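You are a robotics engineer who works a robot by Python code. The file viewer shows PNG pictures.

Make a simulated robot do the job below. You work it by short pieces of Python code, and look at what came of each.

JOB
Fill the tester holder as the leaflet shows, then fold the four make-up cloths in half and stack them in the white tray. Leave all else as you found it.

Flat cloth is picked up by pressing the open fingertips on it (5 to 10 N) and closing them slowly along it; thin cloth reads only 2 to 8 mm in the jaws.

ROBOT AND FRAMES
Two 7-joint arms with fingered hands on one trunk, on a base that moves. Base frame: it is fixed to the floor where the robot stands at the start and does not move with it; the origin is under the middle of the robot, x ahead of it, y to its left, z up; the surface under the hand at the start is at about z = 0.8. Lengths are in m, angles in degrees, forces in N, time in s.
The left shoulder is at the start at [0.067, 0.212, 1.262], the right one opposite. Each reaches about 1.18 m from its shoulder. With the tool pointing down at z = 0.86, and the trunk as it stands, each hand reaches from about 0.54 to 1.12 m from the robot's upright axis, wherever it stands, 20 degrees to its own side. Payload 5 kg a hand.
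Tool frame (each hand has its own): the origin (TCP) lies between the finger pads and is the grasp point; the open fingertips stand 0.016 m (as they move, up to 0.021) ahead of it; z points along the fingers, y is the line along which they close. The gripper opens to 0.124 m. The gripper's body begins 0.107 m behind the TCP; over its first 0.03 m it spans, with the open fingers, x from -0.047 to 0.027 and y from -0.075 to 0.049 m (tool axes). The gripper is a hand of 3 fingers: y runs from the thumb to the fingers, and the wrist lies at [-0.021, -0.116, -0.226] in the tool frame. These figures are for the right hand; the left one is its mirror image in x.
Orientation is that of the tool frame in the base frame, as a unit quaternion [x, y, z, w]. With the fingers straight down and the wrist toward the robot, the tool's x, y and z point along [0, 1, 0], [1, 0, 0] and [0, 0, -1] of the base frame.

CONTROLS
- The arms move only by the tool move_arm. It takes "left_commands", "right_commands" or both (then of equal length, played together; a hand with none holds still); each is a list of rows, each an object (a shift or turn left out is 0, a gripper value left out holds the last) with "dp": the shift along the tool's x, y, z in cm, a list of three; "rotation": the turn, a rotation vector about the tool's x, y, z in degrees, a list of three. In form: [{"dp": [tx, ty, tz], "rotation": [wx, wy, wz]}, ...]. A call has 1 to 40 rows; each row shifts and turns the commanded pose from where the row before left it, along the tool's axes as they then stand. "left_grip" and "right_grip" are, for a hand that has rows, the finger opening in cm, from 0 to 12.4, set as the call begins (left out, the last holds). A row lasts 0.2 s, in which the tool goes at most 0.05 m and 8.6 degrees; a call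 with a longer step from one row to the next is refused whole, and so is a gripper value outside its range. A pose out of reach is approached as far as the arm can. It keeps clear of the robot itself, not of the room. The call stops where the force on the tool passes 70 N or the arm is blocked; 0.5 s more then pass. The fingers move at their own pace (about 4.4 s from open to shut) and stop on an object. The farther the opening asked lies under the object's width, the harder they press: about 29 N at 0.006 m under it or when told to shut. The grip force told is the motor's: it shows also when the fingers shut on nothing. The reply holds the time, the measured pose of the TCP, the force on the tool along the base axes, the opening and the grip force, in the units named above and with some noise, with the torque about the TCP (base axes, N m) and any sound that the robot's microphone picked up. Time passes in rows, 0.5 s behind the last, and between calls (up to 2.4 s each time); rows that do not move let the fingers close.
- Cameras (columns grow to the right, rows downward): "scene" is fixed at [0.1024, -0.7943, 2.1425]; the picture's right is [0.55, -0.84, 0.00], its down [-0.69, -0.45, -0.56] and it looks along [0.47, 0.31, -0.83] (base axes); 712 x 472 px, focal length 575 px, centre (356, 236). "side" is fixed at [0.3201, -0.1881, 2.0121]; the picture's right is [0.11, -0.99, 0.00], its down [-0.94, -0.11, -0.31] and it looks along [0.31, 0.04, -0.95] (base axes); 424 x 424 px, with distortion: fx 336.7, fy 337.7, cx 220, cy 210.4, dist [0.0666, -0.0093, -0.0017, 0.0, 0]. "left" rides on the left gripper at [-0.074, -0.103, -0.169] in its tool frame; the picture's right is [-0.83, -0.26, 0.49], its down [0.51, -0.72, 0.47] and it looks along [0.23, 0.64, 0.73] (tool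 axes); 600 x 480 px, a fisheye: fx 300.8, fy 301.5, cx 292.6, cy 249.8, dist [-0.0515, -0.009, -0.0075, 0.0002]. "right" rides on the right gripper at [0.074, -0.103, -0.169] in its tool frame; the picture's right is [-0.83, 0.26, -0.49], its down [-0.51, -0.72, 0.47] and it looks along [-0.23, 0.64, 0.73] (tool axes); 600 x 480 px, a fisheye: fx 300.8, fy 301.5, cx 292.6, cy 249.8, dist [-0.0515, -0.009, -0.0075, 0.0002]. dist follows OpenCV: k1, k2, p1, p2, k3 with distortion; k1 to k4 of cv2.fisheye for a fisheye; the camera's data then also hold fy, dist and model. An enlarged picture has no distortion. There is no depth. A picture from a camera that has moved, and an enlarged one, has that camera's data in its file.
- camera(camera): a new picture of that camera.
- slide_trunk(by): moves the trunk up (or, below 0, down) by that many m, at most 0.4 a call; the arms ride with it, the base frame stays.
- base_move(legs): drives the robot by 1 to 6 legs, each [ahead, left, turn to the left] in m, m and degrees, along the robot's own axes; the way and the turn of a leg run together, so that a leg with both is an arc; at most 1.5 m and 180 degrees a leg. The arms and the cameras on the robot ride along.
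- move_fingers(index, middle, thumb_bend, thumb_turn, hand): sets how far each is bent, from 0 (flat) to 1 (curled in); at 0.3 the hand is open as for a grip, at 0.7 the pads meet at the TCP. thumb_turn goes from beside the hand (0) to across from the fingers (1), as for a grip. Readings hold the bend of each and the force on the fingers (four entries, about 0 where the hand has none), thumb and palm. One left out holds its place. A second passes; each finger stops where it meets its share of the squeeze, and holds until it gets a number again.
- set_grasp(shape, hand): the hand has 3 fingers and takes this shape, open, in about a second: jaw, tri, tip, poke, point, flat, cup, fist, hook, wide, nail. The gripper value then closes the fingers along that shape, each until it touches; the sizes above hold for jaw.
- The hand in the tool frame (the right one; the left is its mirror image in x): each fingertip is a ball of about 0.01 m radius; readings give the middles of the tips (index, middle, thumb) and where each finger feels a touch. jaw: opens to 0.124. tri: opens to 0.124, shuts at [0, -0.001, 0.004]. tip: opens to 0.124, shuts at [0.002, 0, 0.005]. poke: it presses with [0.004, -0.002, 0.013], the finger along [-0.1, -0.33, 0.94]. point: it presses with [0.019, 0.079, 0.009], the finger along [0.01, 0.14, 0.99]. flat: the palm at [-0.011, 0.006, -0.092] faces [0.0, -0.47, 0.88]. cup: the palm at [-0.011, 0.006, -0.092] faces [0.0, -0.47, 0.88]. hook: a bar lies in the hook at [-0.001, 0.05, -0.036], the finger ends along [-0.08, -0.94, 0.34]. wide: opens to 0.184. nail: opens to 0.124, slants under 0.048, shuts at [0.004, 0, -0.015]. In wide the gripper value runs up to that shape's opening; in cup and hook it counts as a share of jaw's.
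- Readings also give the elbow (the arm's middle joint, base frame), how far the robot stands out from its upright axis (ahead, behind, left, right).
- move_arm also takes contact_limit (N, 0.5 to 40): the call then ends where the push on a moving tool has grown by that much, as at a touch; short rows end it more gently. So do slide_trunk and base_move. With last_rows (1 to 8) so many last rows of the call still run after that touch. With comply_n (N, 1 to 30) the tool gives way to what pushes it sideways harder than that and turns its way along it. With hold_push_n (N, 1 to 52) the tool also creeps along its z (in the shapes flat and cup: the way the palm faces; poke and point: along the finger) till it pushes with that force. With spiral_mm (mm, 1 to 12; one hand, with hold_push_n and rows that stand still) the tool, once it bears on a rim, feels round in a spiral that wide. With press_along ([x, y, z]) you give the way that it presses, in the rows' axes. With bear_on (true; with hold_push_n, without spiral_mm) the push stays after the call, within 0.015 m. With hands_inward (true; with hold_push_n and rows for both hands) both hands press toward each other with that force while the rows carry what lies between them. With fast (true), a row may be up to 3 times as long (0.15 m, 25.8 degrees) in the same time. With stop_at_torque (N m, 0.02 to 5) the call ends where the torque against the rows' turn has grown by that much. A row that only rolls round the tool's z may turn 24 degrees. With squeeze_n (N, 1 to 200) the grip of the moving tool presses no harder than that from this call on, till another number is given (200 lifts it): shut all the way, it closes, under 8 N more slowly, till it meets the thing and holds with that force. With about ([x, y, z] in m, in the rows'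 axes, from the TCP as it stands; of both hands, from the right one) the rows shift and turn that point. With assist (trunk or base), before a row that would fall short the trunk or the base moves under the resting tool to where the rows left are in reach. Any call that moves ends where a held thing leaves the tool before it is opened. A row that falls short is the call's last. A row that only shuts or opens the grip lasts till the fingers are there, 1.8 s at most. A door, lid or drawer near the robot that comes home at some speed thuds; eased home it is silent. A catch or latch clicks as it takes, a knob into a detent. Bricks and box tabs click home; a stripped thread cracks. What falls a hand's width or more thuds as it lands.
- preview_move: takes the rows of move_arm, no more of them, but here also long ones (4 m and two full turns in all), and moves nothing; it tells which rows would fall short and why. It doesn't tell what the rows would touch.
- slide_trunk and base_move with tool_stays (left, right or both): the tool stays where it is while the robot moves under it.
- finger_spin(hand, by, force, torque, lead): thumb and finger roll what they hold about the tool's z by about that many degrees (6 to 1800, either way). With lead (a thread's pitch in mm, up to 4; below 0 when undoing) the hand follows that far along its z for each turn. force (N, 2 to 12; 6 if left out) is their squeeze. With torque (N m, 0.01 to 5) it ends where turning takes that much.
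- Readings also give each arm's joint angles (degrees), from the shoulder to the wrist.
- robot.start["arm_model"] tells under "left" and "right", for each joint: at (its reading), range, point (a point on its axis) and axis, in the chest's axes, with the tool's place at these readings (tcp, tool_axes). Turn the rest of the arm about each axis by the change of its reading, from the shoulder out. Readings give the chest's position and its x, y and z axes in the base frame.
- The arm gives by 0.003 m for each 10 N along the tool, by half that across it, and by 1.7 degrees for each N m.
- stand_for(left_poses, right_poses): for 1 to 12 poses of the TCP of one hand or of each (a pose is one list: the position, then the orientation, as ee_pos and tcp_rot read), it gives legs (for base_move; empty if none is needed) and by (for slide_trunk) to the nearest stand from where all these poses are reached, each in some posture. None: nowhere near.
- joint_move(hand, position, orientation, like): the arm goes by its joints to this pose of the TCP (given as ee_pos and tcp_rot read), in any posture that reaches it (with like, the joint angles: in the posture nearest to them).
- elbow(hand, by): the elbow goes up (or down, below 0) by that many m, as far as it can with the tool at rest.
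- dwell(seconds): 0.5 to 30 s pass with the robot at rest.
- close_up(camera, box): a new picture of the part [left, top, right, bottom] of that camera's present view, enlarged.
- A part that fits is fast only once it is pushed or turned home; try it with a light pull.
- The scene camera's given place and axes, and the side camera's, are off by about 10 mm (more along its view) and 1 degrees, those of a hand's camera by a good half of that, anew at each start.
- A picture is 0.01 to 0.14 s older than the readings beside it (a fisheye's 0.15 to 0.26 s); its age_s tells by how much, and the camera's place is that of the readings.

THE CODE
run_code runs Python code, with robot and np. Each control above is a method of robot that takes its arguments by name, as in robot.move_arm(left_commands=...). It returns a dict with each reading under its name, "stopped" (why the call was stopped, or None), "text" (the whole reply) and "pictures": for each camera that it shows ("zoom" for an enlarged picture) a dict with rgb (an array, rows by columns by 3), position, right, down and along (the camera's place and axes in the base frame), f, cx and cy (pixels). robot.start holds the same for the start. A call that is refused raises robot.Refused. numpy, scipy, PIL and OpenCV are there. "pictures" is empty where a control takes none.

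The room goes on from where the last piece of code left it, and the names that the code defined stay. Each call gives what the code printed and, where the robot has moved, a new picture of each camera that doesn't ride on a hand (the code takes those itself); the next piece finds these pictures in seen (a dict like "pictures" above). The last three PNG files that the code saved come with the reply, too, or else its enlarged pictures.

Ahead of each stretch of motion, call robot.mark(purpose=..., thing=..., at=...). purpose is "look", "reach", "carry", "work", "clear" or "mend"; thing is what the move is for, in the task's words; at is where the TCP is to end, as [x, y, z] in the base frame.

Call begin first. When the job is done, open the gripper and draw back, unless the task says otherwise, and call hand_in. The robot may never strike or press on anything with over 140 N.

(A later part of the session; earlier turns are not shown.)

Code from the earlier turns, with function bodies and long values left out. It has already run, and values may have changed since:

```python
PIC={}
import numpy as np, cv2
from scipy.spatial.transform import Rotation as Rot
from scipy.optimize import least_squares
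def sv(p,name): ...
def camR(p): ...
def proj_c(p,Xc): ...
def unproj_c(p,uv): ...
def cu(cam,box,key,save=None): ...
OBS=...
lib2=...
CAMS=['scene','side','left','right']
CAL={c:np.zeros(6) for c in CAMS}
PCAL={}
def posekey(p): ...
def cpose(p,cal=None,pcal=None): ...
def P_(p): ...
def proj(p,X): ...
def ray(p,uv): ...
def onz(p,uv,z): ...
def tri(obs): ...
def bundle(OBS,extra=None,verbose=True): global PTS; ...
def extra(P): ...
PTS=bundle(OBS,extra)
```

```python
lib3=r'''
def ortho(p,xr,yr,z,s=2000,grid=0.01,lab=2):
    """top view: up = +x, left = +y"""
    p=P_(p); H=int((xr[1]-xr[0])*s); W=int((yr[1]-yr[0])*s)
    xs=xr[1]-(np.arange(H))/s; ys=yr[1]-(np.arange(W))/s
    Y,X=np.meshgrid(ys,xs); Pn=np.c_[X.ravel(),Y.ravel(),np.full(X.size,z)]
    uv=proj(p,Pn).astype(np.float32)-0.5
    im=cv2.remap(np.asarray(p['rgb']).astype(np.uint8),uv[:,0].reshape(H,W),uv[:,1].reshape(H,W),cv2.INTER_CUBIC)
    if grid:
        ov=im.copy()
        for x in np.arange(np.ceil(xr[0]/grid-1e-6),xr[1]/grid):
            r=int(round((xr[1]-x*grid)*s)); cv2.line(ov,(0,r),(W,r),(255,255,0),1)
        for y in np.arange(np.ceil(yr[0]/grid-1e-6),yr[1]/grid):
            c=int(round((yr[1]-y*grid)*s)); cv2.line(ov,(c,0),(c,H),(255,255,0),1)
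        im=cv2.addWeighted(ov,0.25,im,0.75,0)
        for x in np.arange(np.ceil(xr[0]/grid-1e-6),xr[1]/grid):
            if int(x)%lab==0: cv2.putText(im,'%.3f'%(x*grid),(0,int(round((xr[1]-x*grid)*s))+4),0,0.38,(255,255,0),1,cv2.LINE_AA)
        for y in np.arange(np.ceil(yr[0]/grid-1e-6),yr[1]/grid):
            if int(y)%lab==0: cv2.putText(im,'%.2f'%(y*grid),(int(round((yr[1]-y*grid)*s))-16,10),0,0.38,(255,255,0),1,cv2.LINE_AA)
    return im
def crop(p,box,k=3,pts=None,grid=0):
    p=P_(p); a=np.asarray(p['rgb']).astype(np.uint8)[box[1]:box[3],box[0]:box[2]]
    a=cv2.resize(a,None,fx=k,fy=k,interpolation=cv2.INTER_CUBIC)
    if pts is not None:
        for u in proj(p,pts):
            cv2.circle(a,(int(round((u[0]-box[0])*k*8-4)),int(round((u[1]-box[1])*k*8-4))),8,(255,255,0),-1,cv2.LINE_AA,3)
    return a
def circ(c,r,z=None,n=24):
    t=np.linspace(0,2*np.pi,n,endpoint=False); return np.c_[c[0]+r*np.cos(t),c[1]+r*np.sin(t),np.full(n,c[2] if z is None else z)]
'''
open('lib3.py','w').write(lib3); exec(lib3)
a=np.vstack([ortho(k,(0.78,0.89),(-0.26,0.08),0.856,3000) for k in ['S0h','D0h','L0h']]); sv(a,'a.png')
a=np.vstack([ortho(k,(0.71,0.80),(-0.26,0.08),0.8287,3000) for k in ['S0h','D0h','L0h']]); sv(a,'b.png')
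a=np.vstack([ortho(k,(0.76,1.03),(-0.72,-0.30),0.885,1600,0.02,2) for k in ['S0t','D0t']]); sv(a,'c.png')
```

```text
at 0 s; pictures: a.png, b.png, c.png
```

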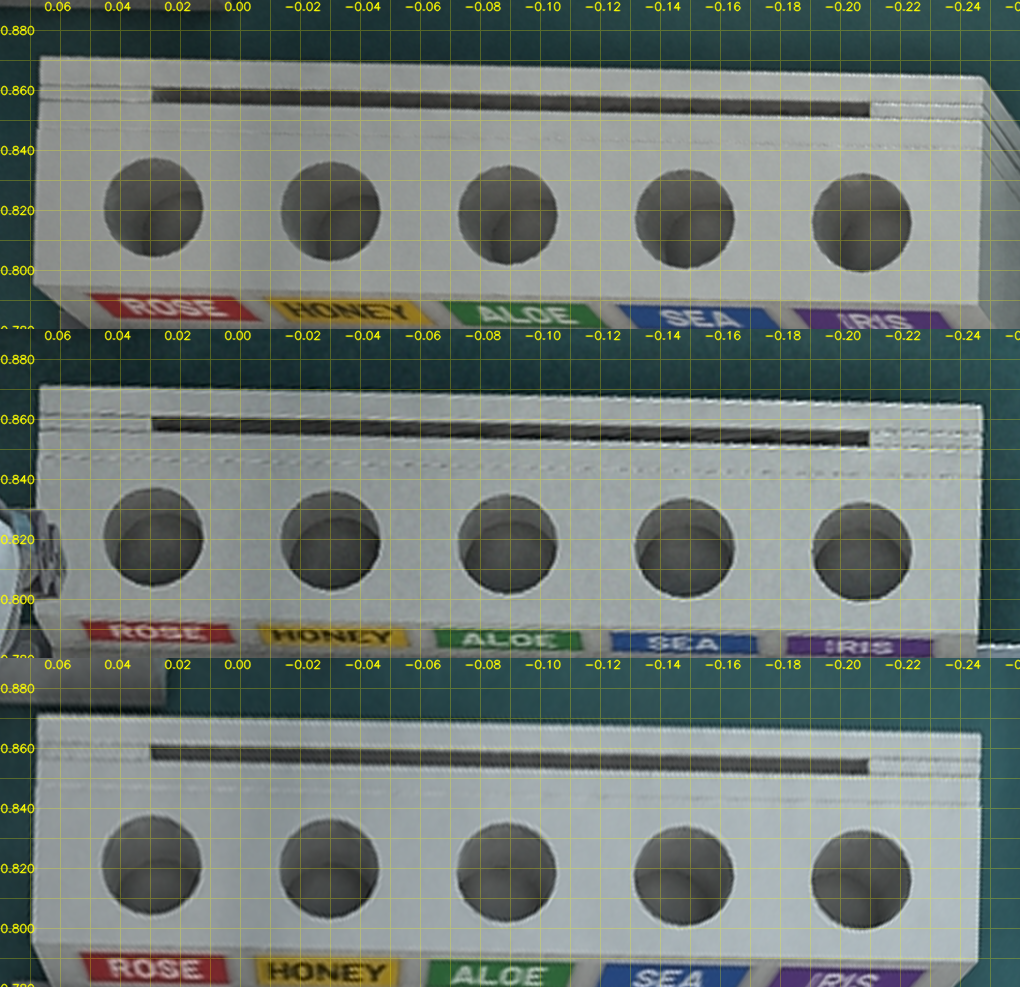

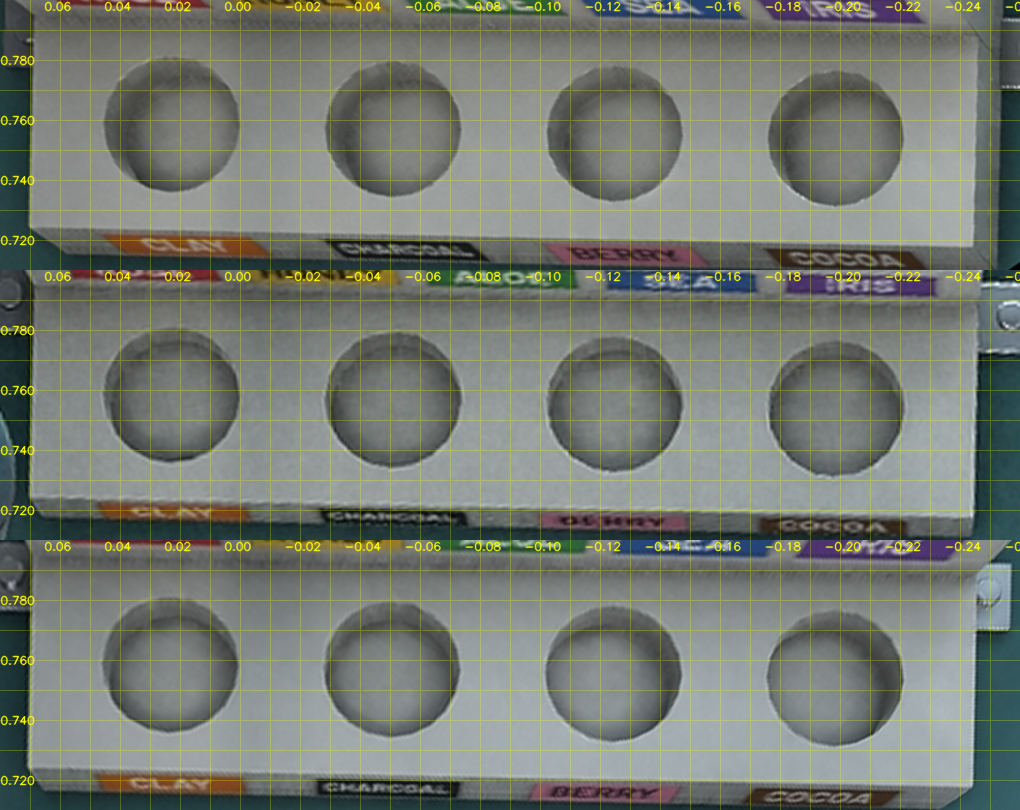

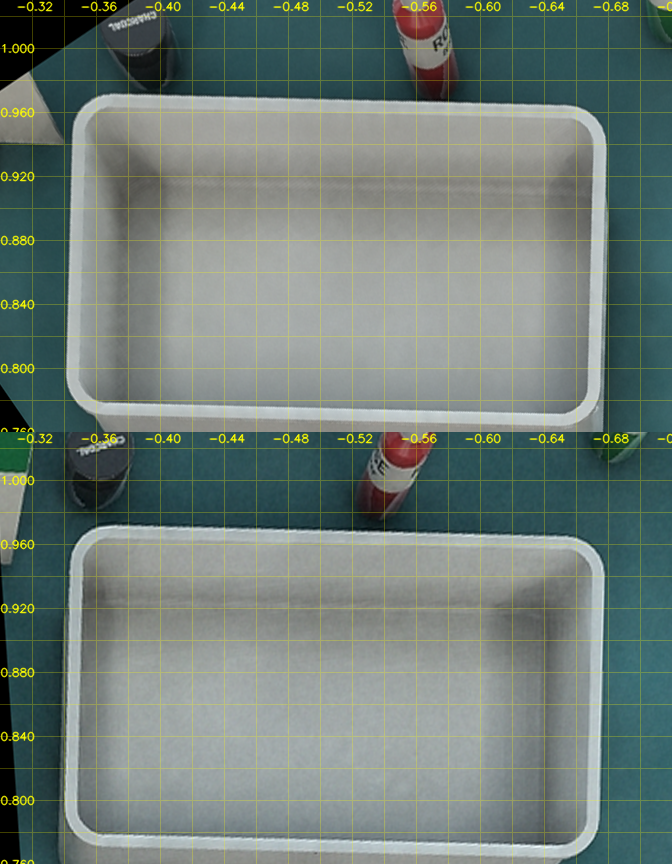

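```python
p=cu('scene',[150,0,330,180],'S0l'); p2=cu('side',[40,35,205,170],'D0l')
sv(p,'a.png'); sv(cv2.resize(np.asarray(p2['rgb']),None,fx=2,fy=2,interpolation=cv2.INTER_CUBIC),'b.png')
ims=[]
for k,n,r,zs in [('S0c','SEA',0.015,(0.812,0.875)),('L0c','SEA',0.015,(0.812,0.875)),('S0t','ROSE',0.015,(0.812,0.875)),('S0o','CLAY',0.0215,(0.812,0.8443)),('S0c','COCOA',0.0215,(0.812,0.8443)),('D0o','BERRY',0.0215,(0.812,0.8443))]:
    c=PTS[n]; u=proj(k,[c[0],c[1],(c[2]+0.811)/2])[0].astype(int); pts=np.vstack([circ(c,r,z) for z in zs]+([circ(c,0.009)] if r<0.02 else []))
    b=[max(u[0]-45,0),u[1]-65,max(u[0]-45,0)+90,u[1]+65]; a=crop(k,b,4,pts); t=np.zeros((520,360,3),np.uint8); t[:a.shape[0],:a.shape[1]]=a; ims.append(t)
sv(np.vstack([np.hstack(ims[:3]),np.hstack(ims[3:])]),'c.png')
R0=np.array([[0,1,0],[1,0,0],[0,0,-1.]]).T
def Rz(a): return Rot.from_euler('z',a,degrees=True).as_matrix()
def Ry(a): return Rot.from_euler('y',a,degrees=True).as_matrix()
def Rx(a): return Rot.from_euler('x',a,degrees=True).as_matrix()
def ori(yaw=0,roll=0,pitch=0):
    # yaw about base z; roll about tool y; pitch about tool x
    return Rz(yaw)@R0@Ry(roll)@Rx(pitch)
def pose7(p,R): return [float(v) for v in list(p)+list(Rot.from_matrix(R).as_quat())]
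print(ori(90,-12))
for nm,ps in dict(card=[pose7([1.0,-0.197,0.95],ori(0)),pose7([0.856,-0.09,1.02],ori(0))],
   aloe=[pose7([1.071,-0.714,0.875],ori(0,-10))],aloe2=[pose7([1.071,-0.714,0.875],ori(-25,-10))],b1=[pose7([0.82,0.03,0.89],ori(90,-10))],
   all=[pose7([1.071,-0.714,0.875],ori(0,-10)),pose7([0.82,0.03,0.89],ori(90,-10)),pose7([1.038,-0.023,0.83],ori(30)),pose7([0.574,-0.692,0.83],ori(0)),pose7([0.758,0.023,0.84],ori(80)),pose7([1.0,-0.197,0.95],ori(0))]).items():
    r=robot.stand_for(right_poses=ps); print(nm,r['text'])
```

```text
[[-0.9781  0.      0.2079]
 [ 0.      1.     -0.    ]
 [-0.2079  0.     -0.9781]]
card legs: [[0.075, 0.0, 0.0]]
by: 0.0
aloe legs: [[0.3, -0.075, 0.0]]
by: 0.0
aloe2 legs: [[0.3, -0.075, 0.0]]
by: 0.0
b1 legs: []
by: -0.1
all legs: [[0.3, -0.075, 0.0]]
by: 0.0
at 0 s; pictures: scene, side, a.png, b.png, c.png
```

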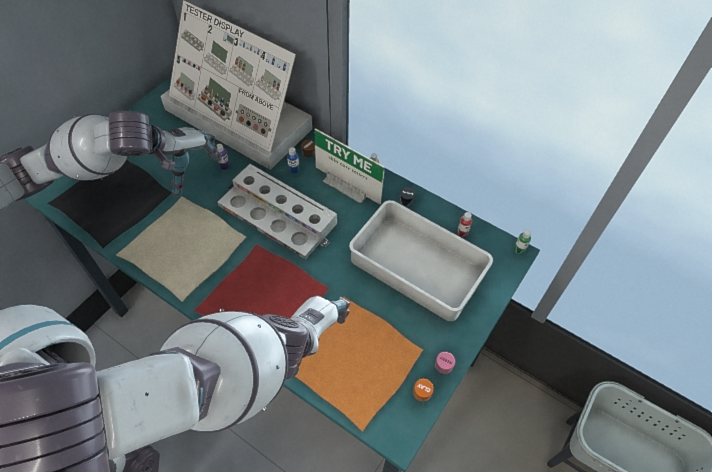

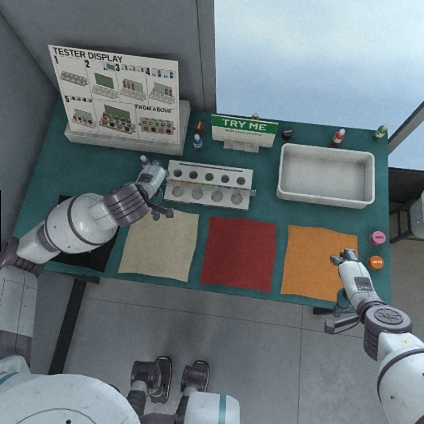

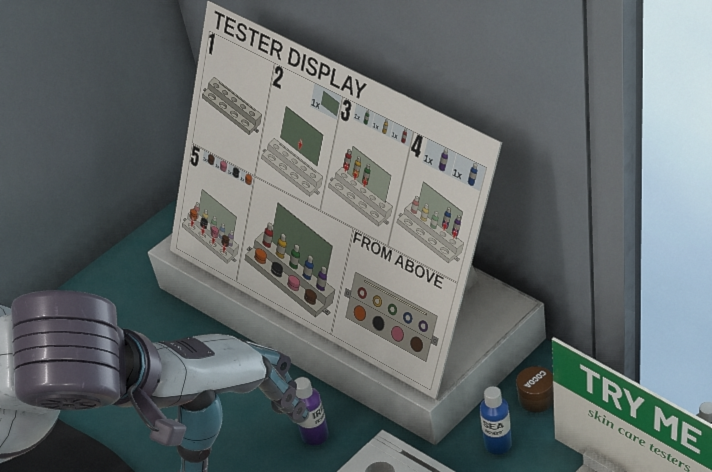

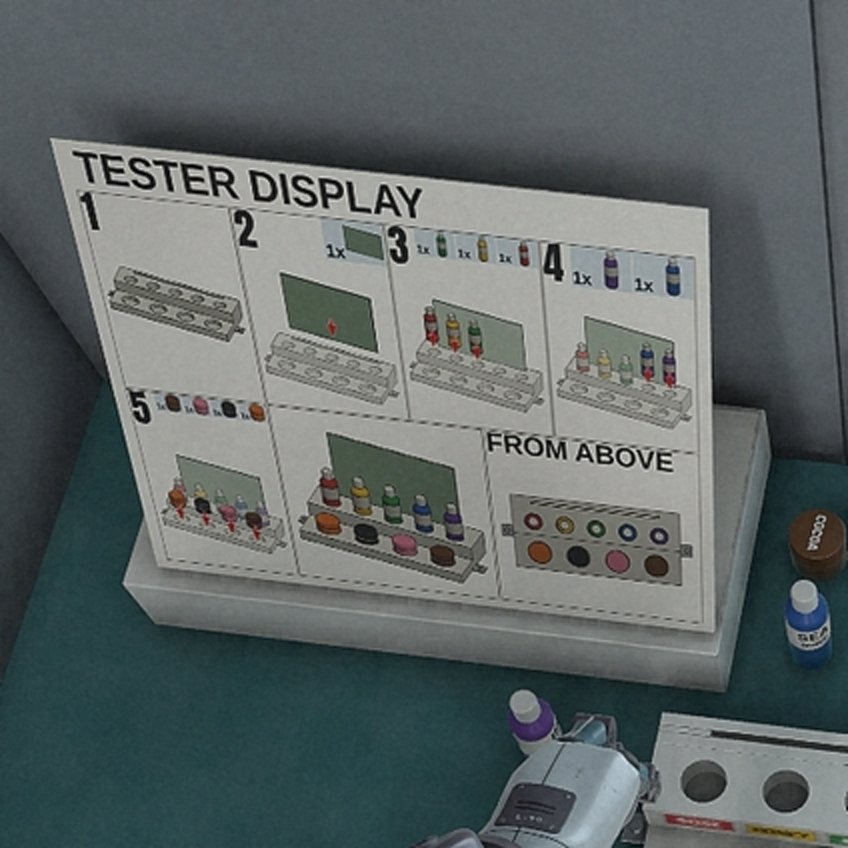

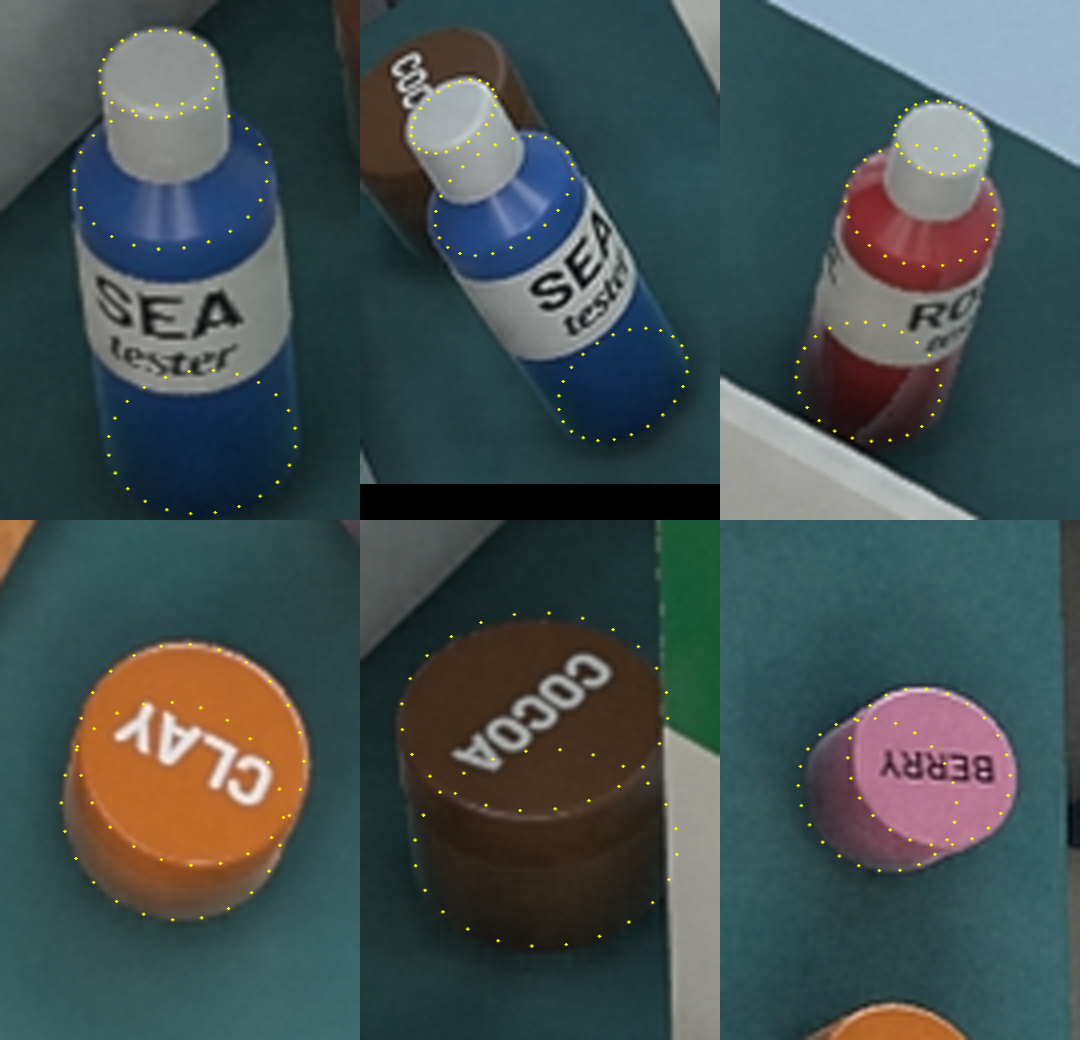

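```python
for n,a,b in [('lfTL',(209,1),(50,138)),('lfTR',(501,141),(708,209)),('lfBR',(438,397),(714,632)),('lfBL',(170,248),(157,566)),('bkNL',(148,253),(123,582)),('bkNR',(431,416),(726,655)),('bkFR',(545,304),(765,410))]:
    print(n,tri([('S0l',a),('D0l',(b[0]/2,b[1]/2))]))
print('table edge',onz('side0',[(45,271),(200,290),(310,305)],0.811), onz('scene0',[(27,200),(405,471)],0.811))
print('feet',onz('side0',[(163,357),(200,360)],0.05), 'legs',onz('side0',[(55,380)],0.0),onz('scene0',[(124,315)],0.0))
p=cu('side',[0,250,424,424],'D0f','a.png')
p=cu('right',[0,280,200,470],'R0f','b.png')
sv(np.vstack([ortho(k,(0.38,0.74),(-0.76,0.50),0.814,900,0.02,5) for k in ['side0','scene0']]),'c.png')
```

```text
lfTL [1.0921 0.4487 1.1233]
lfTR [1.0798 0.0321 1.1279]
lfBR [0.9339 0.0366 0.8696]
lfBL [0.9368 0.4456 0.8787]
bkNL [0.9263 0.4748 0.8653]
bkNR [0.9121 0.0258 0.8695]
bkFR [1.1278 0.0279 0.8627]
table edge [[ 0.4215  0.4361  0.811 ]
 [ 0.4145 -0.1054  0.811 ]
 [ 0.4085 -0.4819  0.811 ]] [[ 0.431   0.5413  0.811 ]
 [ 0.4014 -0.748   0.811 ]]
feet [[ 0.1121  0.0969  0.05  ]
 [ 0.119  -0.0995  0.05  ]] legs [[-0.0569  0.6479  0.    ]] [[0.4622 0.5487 0.    ]]
at 0 s; pictures: a.png, b.png, c.png
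```

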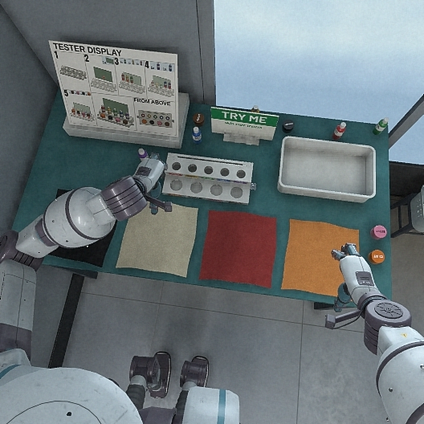

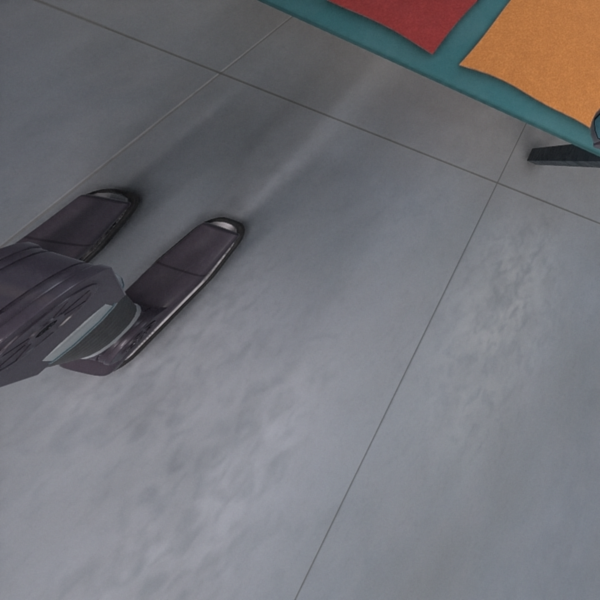

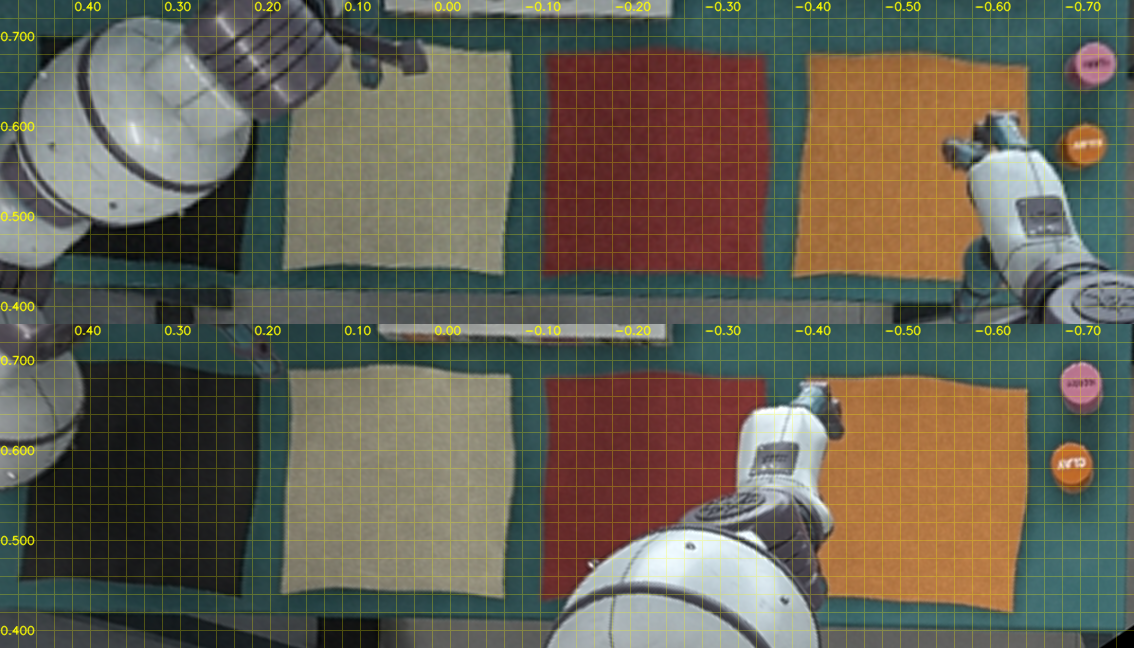

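```python
lib4=r'''
AM=robot.start['arm_model']
def fk(hand,q,chest=None,full=False):
    m=AM[hand]; R=np.eye(3); t=np.zeros(3); ax=[];pt=[]
    for i in range(7):
        a=np.array(m['axis'][i],float); a/=np.linalg.norm(a); p=np.array(m['point'][i])
        ax.append(R@a); pt.append(R@p+t)
        th=np.radians(q[i]-m['at'][i]); K=np.array([[0,-a[2],a[1]],[a[2],0,-a[0]],[-a[1],a[0],0]])
        Ri=np.eye(3)+np.sin(th)*K+(1-np.cos(th))*K@K
        t=R@(p-Ri@p)+t; R=R@Ri
    P=R@np.array(m['tcp'])+t; Rt=R@np.array(m['tool_axes']).T
    cp,cR=chest
    P=cR@P+cp; Rt=cR@Rt; ax=np.array(ax)@cR.T; pt=np.array(pt)@cR.T+cp
    return (P,Rt,ax,pt) if full else (P,Rt)
CH0=(np.array(robot.start['chest position']),np.array(robot.start['chest axes']).T)
def chest_at(x,y,h=0): return (Rz(h)@CH0[0]+np.array([x,y,0]),Rz(h)@CH0[1])
def ik(hand,P,R,chest,q0,it=80,center=0.02):
    q=np.array(q0,float); rg=np.array(AM[hand]['range']); mid=rg.mean(1); hw=(rg[:,1]-rg[:,0])/2
    for k in range(it):
        p,Rt,ax,pt=fk(hand,q,chest,True)
        e=np.r_[P-p,0.3*Rot.from_matrix(R@Rt.T).as_rotvec()]
        J=np.vstack([np.cross(ax,p-pt).T,0.3*ax.T])
        Ji=J.T@np.linalg.inv(J@J.T+1e-4*np.eye(6))
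        u=(q-mid)/hw; g=-center*u**3*5 if k<it-10 else 0*u
        dq=Ji@e+(np.eye(7)-np.linalg.pinv(J)@J)@g
        n=np.abs(dq).max()
        if n>0.25: dq*=0.25/n
        q=np.clip(q+np.degrees(dq),rg[:,0]+2,rg[:,1]-2)
    p,Rt,ax,pt=fk(hand,q,chest,True)
    return q,np.linalg.norm(P-p),np.degrees(np.linalg.norm(Rot.from_matrix(R@Rt.T).as_rotvec())),pt
'''
open('lib4.py','w').write(lib4); exec(lib4)
print(fk('right',robot.start['right_joint angles'],CH0)); print(fk('left',robot.start['left_joint angles'],CH0))
T=[('card',[1.0,-0.197,0.95],ori(-2)),('cardup',[1.0,-0.197,1.03],ori(-2)),('slot',[0.856,-0.09,1.01],ori(-1)),
('rose',[1.034,-0.558,0.87],ori(0,-10)),('b1',[0.82,0.03,0.885],ori(90,-10)),('b1up',[0.80,0.03,0.96],ori(90,-10)),('honey',[1.07,-0.236,0.87],ori(20,-10)),('aloe',[1.071,-0.714,0.87],ori(0,-10)),('aloeup',[1.05,-0.70,0.99],ori(0,-10)),('b3',[0.818,-0.089,0.885],ori(90,-10)),
('sea',[0.956,-0.027,0.87],ori(30,-10)),('clay',[0.574,-0.692,0.83],ori(-20)),('j1',[0.758,0.023,0.84],ori(80)),('char',[1.046,-0.369,0.83],ori(30)),('berry',[0.661,-0.702,0.83],ori(-20)),('cocoa',[1.038,-0.023,0.83],ori(20)),('j4',[0.753,-0.198,0.84],ori(80))]
for b in [(0.15,-0.15,0),(0.18,-0.2,0),(0.18,-0.3,0),(0.15,-0.3,0)]:
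    ch=chest_at(*b); q=robot.start['right_joint angles']; print(b)
    for n,P,R in T:
        q,e,a,pt=ik('right',np.array(P),R,ch,q); print('  ',n,np.round(q),'err %.3f %.1f'%(e,a),'elbow',pt[3].round(2))
```

```text
(array([ 0.4501, -0.4871,  1.0782]), array([[ 0.0026,  1.    ,  0.0036],
       [ 1.    , -0.0025, -0.0031],
       [-0.0031,  0.0036, -1.    ]]))
(array([0.6702, 0.0425, 1.0302]), array([[ 0.0036,  1.    , -0.0015],
       [ 1.    , -0.0035, -0.0006],
       [-0.0006, -0.0015, -1.    ]]))
(0.15, -0.15, 0)
   card [-58. 145.  70.  93.  57. -61.  79.] err 0.068 5.2 elbow [ 0.63 -0.61  1.3 ]
   cardup [-51. 145.  71.  94.  64. -63.  76.] err 0.061 4.8 elbow [ 0.62 -0.61  1.34]
   slot [-56. 145.  77. 112.  56. -78.  94.] err 0.101 9.0 elbow [ 0.63 -0.61  1.31]
   rose [-48. 137.  40.  82.  64. -32.  58.] err 0.000 0.0 elbow [ 0.57 -0.67  1.34]
   b1 [-64. 145.  75. 101.  82. -36. -12.] err 0.175 13.6 elbow [ 0.63 -0.61  1.26]
   b1up [-64. 145.  80. 105.  84. -42.  -9.] err 0.141 11.8 elbow [ 0.63 -0.61  1.26]
   honey [-64. 145.  70.  79.  58. -46.  47.] err 0.108 7.2 elbow [ 0.63 -0.61  1.25]
   aloe [-54. 133.  43.  62.  93. -26.  20.] err 0.000 0.0 elbow [ 0.56 -0.69  1.3 ]
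   aloeup [-41. 129.  42.  72.  90. -35.  22.] err 0.000 0.0 elbow [ 0.52 -0.72  1.37]
   b3 [-61. 145.  67. 104.  93. -31. -25.] err 0.036 3.3 elbow [ 0.63 -0.61  1.27]
   sea [-64. 145.  74.  94.  47. -58.  60.] err 0.238 16.9 elbow [ 0.63 -0.61  1.26]
   clay [-19.  47.  36. 132.  37. -66.  34.] err 0.000 0.0 elbow [ 0.02 -0.72  1.02]
   j1 [ 78.  20. -69. 102.  62. -65.  -9.] err 0.000 0.0 elbow [ 0.59 -0.5   0.99]
   char [ 78.  36. -52.  75.  60. -58.  -3.] err 0.000 0.0 elbow [ 0.55 -0.62  1.04]
   berry [ 40. 100. -51. 123.  29. -40.  85.] err 0.000 0.0 elbow [ 0.23 -0.84  1.32]
   cocoa [ 85.   9. -64.  69.  34. -64.  35.] err 0.000 0.0 elbow [ 0.64 -0.41  1.03]
   j4 [ 74.  45. -63. 112.  76. -62. -24.] err 0.000 0.0 elbow [ 0.5  -0.68  1.03]
(0.18, -0.2, 0)
   card [-61. 145.  74.  97.  54. -67.  83.] err 0.100 7.6 elbow [ 0.66 -0.66  1.28]
   cardup [-54. 145.  75.  98.  61. -69.  80.] err 0.091 7.3 elbow [ 0.65 -0.66  1.33]
   slot [-59. 145.  81. 114.  55. -85.  98.] err 0.153 13.6 elbow [ 0.66 -0.66  1.29]
   rose [-47. 137.  41.  90.  57. -37.  68.] err 0.000 0.0 elbow [ 0.6  -0.72  1.35]
   b1 [-64. 145.  75. 103.  74. -38.  -1.] err 0.223 17.5 elbow [ 0.66 -0.66  1.26]
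   b1up [-64. 145.  81. 107.  77. -44.  -0.] err 0.193 16.0 elbow [ 0.66 -0.66  1.26]
   honey [-64. 145.  71.  84.  53. -51.  53.] err 0.133 9.0 elbow [ 0.66 -0.66  1.26]
   aloe [-48. 133.  37.  73.  78. -26.  40.] err 0.000 0.0 elbow [ 0.58 -0.75  1.33]
   aloeup [-36. 128.  38.  82.  80. -36.  36.] err 0.000 0.0 elbow [ 0.54 -0.77  1.39]
   b3 [-64. 145.  72. 107.  82. -34. -13.] err 0.075 6.3 elbow [ 0.66 -0.66  1.26]
   sea [-64. 145.  75.  97.  45. -63.  65.] err 0.282 20.4 elbow [ 0.66 -0.66  1.26]
   clay [-21.  44.  34. 139.  32. -68.  37.] err 0.000 0.0 elbow [ 0.02 -0.76  1.01]
   j1 [ 78.  16. -71. 102.  58. -66.  -4.] err 0.000 0.0 elbow [ 0.63 -0.51  0.99]
   char [ 78.  37. -55.  82.  56. -58.   6.] err 0.000 0.0 elbow [ 0.58 -0.67  1.03]
   berry [ 40. 100. -53. 130.  23. -46.  92.] err 0.000 0.0 elbow [ 0.25 -0.89  1.32]
   cocoa [ 85.   6. -67.  71.  32. -66.  40.] err 0.000 0.0 elbow [ 0.67 -0.43  1.03]
   j4 [ 75.  42. -66. 116.  71. -62. -16.] err 0.000 0.0 elbow [ 0.54 -0.7   1.03]
(0.18, -0.3, 0)
   card [-64. 145.  80.  94.  51. -75.  86.] err 0.222 16.1 elbow [ 0.66 -0.76  1.26]
   cardup [-59. 145.  81.  95.  58. -76.  84.] err 0.210 15.8 elbow [ 0.66 -0.76  1.3 ]
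   slot [-61. 145.  83. 111.  55. -90. 103.] err 0.280 24.0 elbow [ 0.66 -0.76  1.29]
   rose [-50. 143.  46.  92.  55. -45.  75.] err 0.000 0.0 elbow [ 0.64 -0.78  1.34]
   b1 [-64. 145.  77. 101.  68. -40.   8.] err 0.343 26.2 elbow [ 0.66 -0.76  1.26]
   b1up [-64. 145.  82. 105.  72. -46.   9.] err 0.316 25.2 elbow [ 0.66 -0.76  1.26]
   honey [-64. 145.  74.  83.  51. -57.  59.] err 0.249 16.7 elbow [ 0.66 -0.76  1.26]
   aloe [-49. 137.  40.  80.  66. -32.  56.] err 0.000 0.0 elbow [ 0.61 -0.82  1.34]
   aloeup [-37. 133.  41.  88.  72. -41.  50.] err 0.000 0.0 elbow [ 0.56 -0.85  1.4 ]
   b3 [-64. 145.  75. 104.  75. -37.  -3.] err 0.199 15.8 elbow [ 0.66 -0.76  1.26]
   sea [-64. 145.  76.  96.  44. -68.  71.] err 0.404 29.1 elbow [ 0.66 -0.76  1.26]
   clay [-20.  55.  18. 142.  19. -73.  59.] err 0.045 4.6 elbow [ 0.08 -0.91  1.05]
   j1 [ 81.   5. -75.  92.  56. -64.  -1.] err 0.000 0.0 elbow [ 0.65 -0.52  1.  ]
   char [ 80.  30. -59.  82.  50. -60.  14.] err 0.000 0.0 elbow [ 0.61 -0.72  1.03]
   berry [ 34.  89. -43. 138.  22. -63.  90.] err 0.000 0.0 elbow [ 0.28 -0.99  1.23]
   cocoa [ 87.  -5. -69.  58.  31. -64.  42.] err 0.000 0.0 elbow [ 0.67 -0.44  1.05]
   j4 [ 78.  31. -71. 111.  65. -63.  -8.] err 0.000 0.0 elbow [ 0.6  -0.73  1.01]
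(0.15, -0.3, 0)
   card [-64. 145.  80.  90.  52. -73.  84.] err 0.242 17.1 elbow [ 0.63 -0.76  1.26]
   cardup [-59. 145.  81.  91.  58. -75.  81.] err 0.230 16.8 elbow [ 0.63 -0.76  1.3 ]
   slot [-61. 145.  83. 107.  55. -88. 100.] err 0.288 23.9 elbow [ 0.63 -0.76  1.28]
   rose [-52. 145.  47.  86.  58. -43.  71.] err 0.000 0.0 elbow [ 0.62 -0.77  1.33]
   b1 [-64. 145.  77.  98.  72. -39.   3.] err 0.354 26.4 elbow [ 0.63 -0.76  1.26]
   b1up [-64. 145.  82. 101.  75. -45.   4.] err 0.326 25.3 elbow [ 0.63 -0.76  1.26]
   honey [-64. 145.  74.  79.  53. -55.  56.] err 0.276 18.1 elbow [ 0.63 -0.76  1.26]
   aloe [-51. 140.  42.  74.  72. -31.  50.] err 0.000 0.0 elbow [ 0.59 -0.8   1.32]
   aloeup [-40. 135.  44.  83.  76. -40.  46.] err 0.000 0.0 elbow [ 0.55 -0.83  1.39]
   b3 [-64. 145.  75. 100.  80. -37.  -8.] err 0.212 16.3 elbow [ 0.63 -0.76  1.26]
   sea [-64. 145.  76.  93.  46. -66.  68.] err 0.418 29.5 elbow [ 0.63 -0.76  1.26]
   clay [-16.  64.  13. 142.  20. -72.  68.] err 0.018 1.8 elbow [ 0.11 -0.95  1.09]
   j1 [ 82.   4. -74.  88.  59. -63.  -4.] err 0.000 0.0 elbow [ 0.62 -0.51  1.01]
   char [ 82.  27. -59.  76.  51. -59.  11.] err 0.000 0.0 elbow [ 0.59 -0.7   1.03]
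   berry [ 36.  85. -41. 134.  25. -65.  85.] err 0.000 0.0 elbow [ 0.26 -0.99  1.2 ]
   cocoa [ 89.  -8. -68.  50.  32. -61.  38.] err 0.000 0.0 elbow [ 0.64 -0.42  1.07]
   j4 [ 79.  29. -70. 107.  67. -63. -11.] err 0.000 0.0 elbow [ 0.57 -0.72  1.01]
at 0 s; pictures: none, as the robot has not moved
```

```python
lib5=r'''
from scipy.interpolate import CubicSpline
from scipy.spatial.transform import Slerp
LAST=dict(robot.start)
def meas(hand,r=None):
    r=LAST if r is None else r
    return np.array(r[hand+'_ee_pos'],float),Rot.from_quat(r[hand+'_tcp_rot']).as_matrix()
def torows(P0,R0_,poses):
    rows=[]; P,R=P0,R0_
    for p,r in poses:
        rows.append(dict(dp=[float(v) for v in R.T@(p-P)*100],rotation=[float(v) for v in Rot.from_matrix(R.T@r).as_rotvec(degrees=True)])); P,R=p,r
    return rows
def dense(wps,blend=0.05,n=400):
    """wps: list of (P,R[,blend]); polyline with rounded corners, dense samples"""
    Ps=np.array([w[0] for w in wps],float); Rs=Rot.from_matrix(np.array([w[1] for w in wps]))
    L=np.array([max(np.linalg.norm(Ps[i+1]-Ps[i]),(Rs[i].inv()*Rs[i+1]).magnitude()*0.33,1e-5) for i in range(len(Ps)-1)])
    S=np.r_[0,np.cumsum(L)]; sl=Slerp(S,Rs)
    def lin(s): s=np.clip(s,0,S[-1]); return np.array([np.interp(s,S,Ps[:,k]) for k in range(3)]),sl(s)
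    bl=[0]+[min(wps[i][2] if len(wps[i])>2 else blend,L[i-1]*(0.5 if i>1 else 0.95),L[i]*(0.5 if i<len(Ps)-2 else 0.95)) for i in range(1,len(Ps)-1)]+[0]
    out=[]
    for s in np.linspace(0,S[-1],n):
        p,r=lin(s)
        for i in range(1,len(Ps)-1):
            if bl[i]>1e-4 and abs(s-S[i])<bl[i]:
                t=(s-S[i]+bl[i])/(2*bl[i]); a,ra=lin(S[i]-bl[i]); c,rc=lin(S[i]+bl[i])
                p=(1-t)**2*a+2*t*(1-t)*Ps[i]+t*t*c
                r=Rs[i]*Rot.from_rotvec((1-t)**2*(Rs[i].inv()*ra).as_rotvec()+t*t*(Rs[i].inv()*rc).as_rotvec())
        out.append((p,r))
    return out
def sample(wps,v=0.042,w=7.5,blend=0.05,N=None,ramp=(2,3)):
    d=dense(wps,blend); P=np.array([a[0] for a in d]); R=Rot.concatenate([a[1] for a in d])
    c=np.maximum(np.linalg.norm(np.diff(P,axis=0),axis=1)/v,np.degrees((R[:-1].inv()*R[1:]).magnitude())/w)+1e-9
    C=np.r_[0,np.cumsum(c)]
    def prof(N):
        k=np.arange(N); return np.minimum(1,np.minimum((k+1)/(ramp[0]+1),(N-k)/(ramp[1]+1)))
    if N is None:
        N=1
        while prof(N).sum()<C[-1]: N+=1
    s=np.cumsum(prof(N)); s=np.minimum(s/s[-1]*C[-1],C[-1]); sl=Slerp(C,R)
    return [(np.array([np.interp(x,C,P[:,k]) for k in range(3)]),sl(x).as_matrix()) for x in s]
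'''
open('lib5.py','w').write(lib5); exec(lib5)
P,R=meas('right')
sh=np.array([0.17,-0.15,0])
ps=sample([(P,R),(np.array([1.0,-0.197,1.05])-sh,ori(-2)),(np.array([1.0,-0.197,0.95])-sh,ori(-2))])
r=robot.preview_move(right_commands=torows(P,R,ps)); print(len(ps),r['text'],r.keys())
def drawarm(key,hand,q,ch,im=None,k=1):
    p=P_(key); im=cv2.resize(np.asarray(p['rgb']).astype(np.uint8),None,fx=k,fy=k,interpolation=cv2.INTER_CUBIC) if im is None else im
    P,Rt,ax,pt=fk(hand,q,ch,True); pts=np.vstack([pt,P]); u=proj(p,pts)*k; pos,Rc=cpose(p)
    for i in range(1,8):
        cv2.line(im,tuple(u[i-1].astype(int)),tuple(u[i].astype(int)),(255,0,0),1)
        cv2.circle(im,tuple(u[i].astype(int)),int(0.06*p['f']*k/((pts[i]-pos)@Rc[:,2])),(255,255,0),1)
    return im
for key,nm,k in [('scene0','a.png',2),('side0','b.png',2)]:
    im=drawarm(key,'left',robot.start['left_joint angles'],CH0,k=k); im=drawarm(key,'right',robot.start['right_joint angles'],CH0,im,k=k); sv(im,nm)
```

```text
19 every row is in reach
right fingertips at the last pose, as now bent (base frame): [[0.901, -0.04, 0.945], [0.901, -0.065, 0.944], [0.758, -0.044, 0.948]] dict_keys(['stopped', 'text', 'every row is in reach', 'right fingertips at the last pose, as now bent (base frame)', 'pictures'])
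at 0 s; pictures: scene, side, a.png, b.png
```

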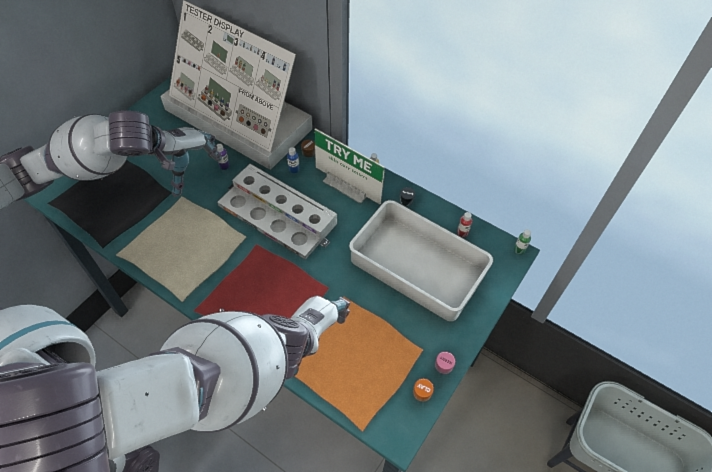

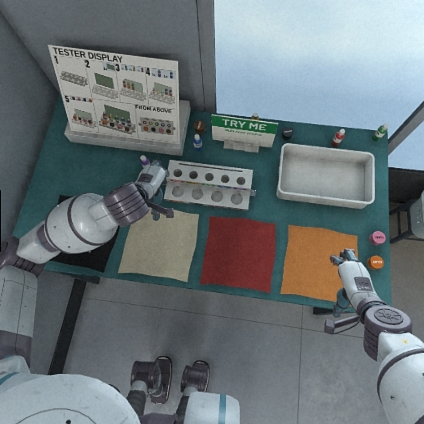

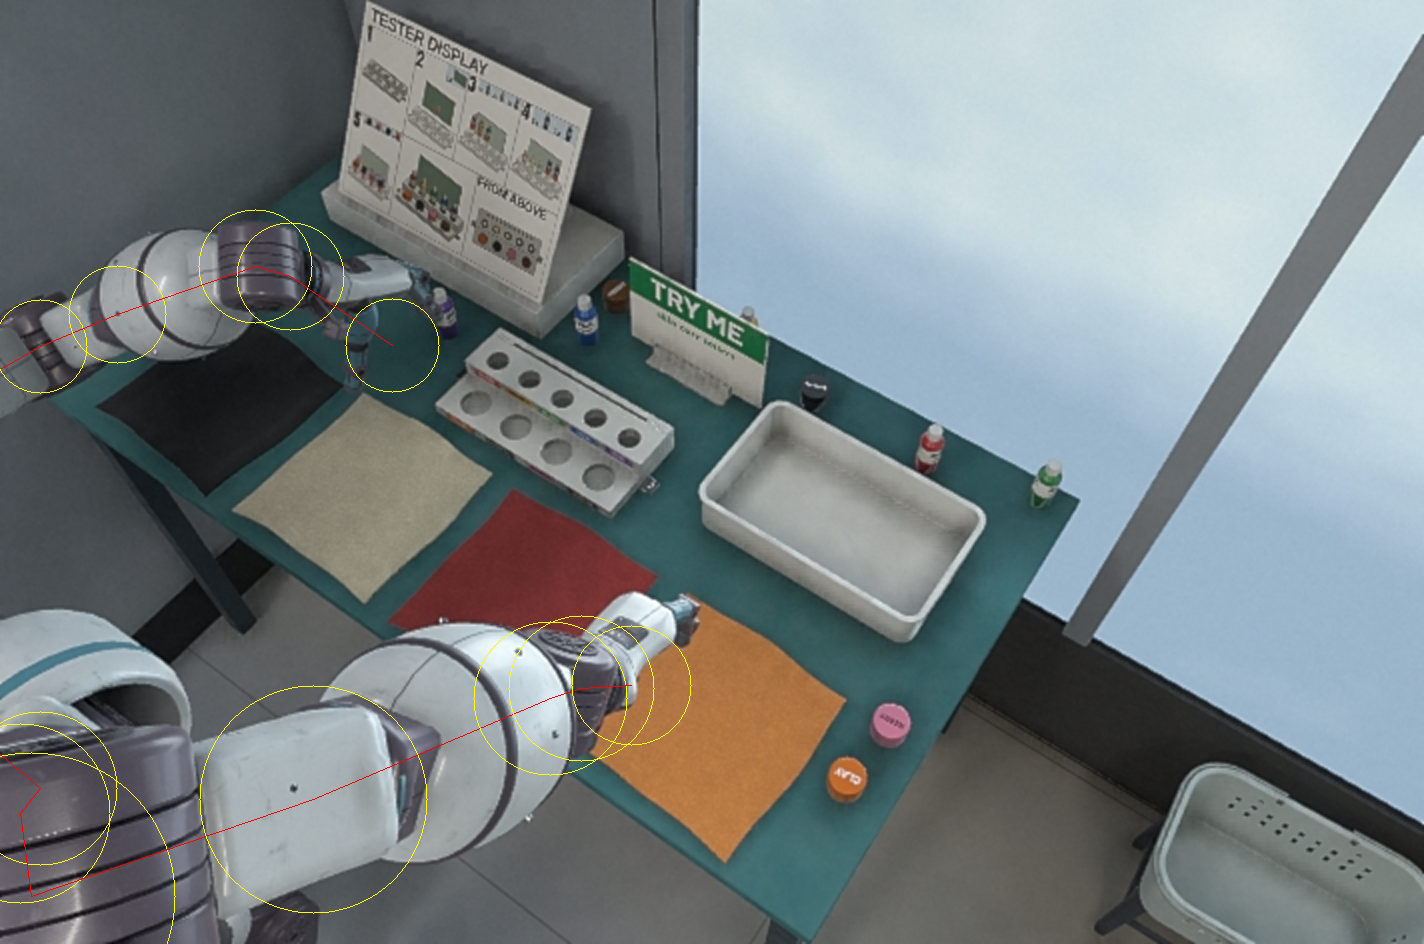

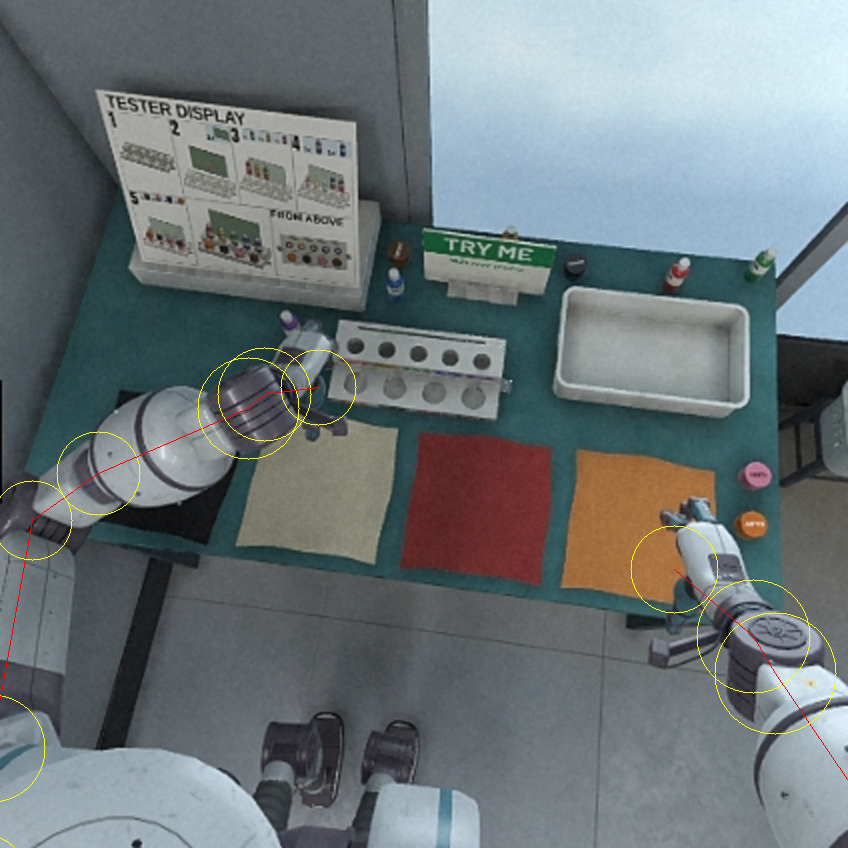

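```python
lib6=r'''
def upd(r,show=True):
    global LAST
    LAST=dict(LAST); LAST.update({k:v for k,v in r.items() if k!='pictures'})
    if show: rep(r)
    return r
def eul(R):
    M=R0.T@R  # yaw(base z), roll(tool y), pitch(tool x)
    e=Rot.from_matrix(M).as_euler('ZYX',degrees=True); return np.array([-e[0],e[1],e[2]])
def rep(r,hands=('left','right')):
    print('t',r.get('time_s'),'stopped',r.get('stopped'),'base',r.get('robot x, y, heading'),'chest',r.get('chest position'))
    for h in hands:
        if h+'_ee_pos' in r:
            P,R=meas(h,r); print(' ',h,P,eul(R).round(1),'F',r[h+'_wrist_force'],'T',r[h+'_torque'],'open',r[h+'_opening'],'gf',r[h+'_finger_force'],'elb',r[h+'_elbow'],'q',np.round(r[h+'_joint angles']).astype(int))
    known=set(robot.start.keys())
    for l in r['text'].split('\n'):
        if l.split(':')[0] not in known: print('  >',l)
def chest(): return np.array(LAST['chest position']),np.array(LAST['chest axes']).T
def plan(left=None,right=None,v=0.042,w=7.5,blend=0.05,ramp=(2,3),hold=0,pre=0):
    W={h:x for h,x in (('left',left),('right',right)) if x is not None}
    S={h:[meas(h)]+[(np.array(a[0],float),)+tuple(a[1:]) for a in x] for h,x in W.items()}
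    ps={h:sample(S[h],v,w,blend,None,ramp) for h in S}
    N=max(len(p) for p in ps.values())
    ps={h:[meas(h)]*pre+(ps[h] if len(ps[h])==N else sample(S[h],v,w,blend,N,ramp)) for h in S}
    ps={h:p+[p[-1]]*hold for h,p in ps.items()}
    return ps
def cmds(ps): return {h+'_commands':torows(*meas(h),p) for h,p in ps.items()}
def prev(ps):
    r=robot.preview_move(**cmds(ps)); print('preview',len(list(ps.values())[0]),'rows:',r['text'].split('\n')[0][:600]); return r['text'].startswith('every row is in reach')
def run(ps,check=True,**kw):
    if check and not prev(ps): raise RuntimeError('not in reach')
    return upd(robot.move_arm(**cmds(ps),**kw))
def shot(cam,key,save=None):
    r=robot.camera(camera=cam); p=dict(r['pictures'][cam]); p['cam']=cam; PIC[key]=p
    if save: sv(p,save)
    return p
def zoomat(cam,X,half,key,save=None):
    """close-up about world point X; half = half size in px of the full view"""
    p=shot(cam,key+'_full'); u=proj(p,X)[0]; H,W=p['rgb'].shape[:2]
    hx=half*(W/H if cam=='scene' else 1); hy=half
    cx=np.clip(u[0],hx,W-hx); cy=np.clip(u[1],hy,H-hy)
    return cu(cam,[int(cx-hx),int(cy-hy),int(cx+hx),int(cy+hy)],key,save)
'''
open('lib6.py','w').write(lib6); exec(lib6)
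robot.mark(purpose="reach",thing="TRY ME card",at=[0.999,-0.197,0.95])
r=upd(robot.base_move(legs=[[0.16,-0.17,0]]))
print(r['stands out'])
shot('left','L1','a.png'); shot('right','R1','b.png')
```

```text
t 2.7 stopped None base [0.1612, -0.1697, 0.4] chest [0.2084, -0.1702, 1.2702]
  left [ 0.8299 -0.1251  1.0301] [-0.   0.   0.2] F [0.2, 0.0, -0.1] T [0.01, 0.03, 0.0] open 0.1236 gf 0.0 elb [0.5849, 0.2469, 1.019] q [  78   28  -47  122   33 -108   58]
  right [ 0.6123 -0.6546  1.0781] [ 0.2 -0.1 -0.2] F [-0.3, 0.3, -0.2] T [-0.04, -0.06, -0.03] open 0.1238 gf 0.1 elb [0.2131, -0.671, 1.644] q [ 32 146 -41 138  29  -3  99]
[0.77, 0.26, 0.51, 0.6]
at 3 s; pictures: scene, side, a.png, b.png
```

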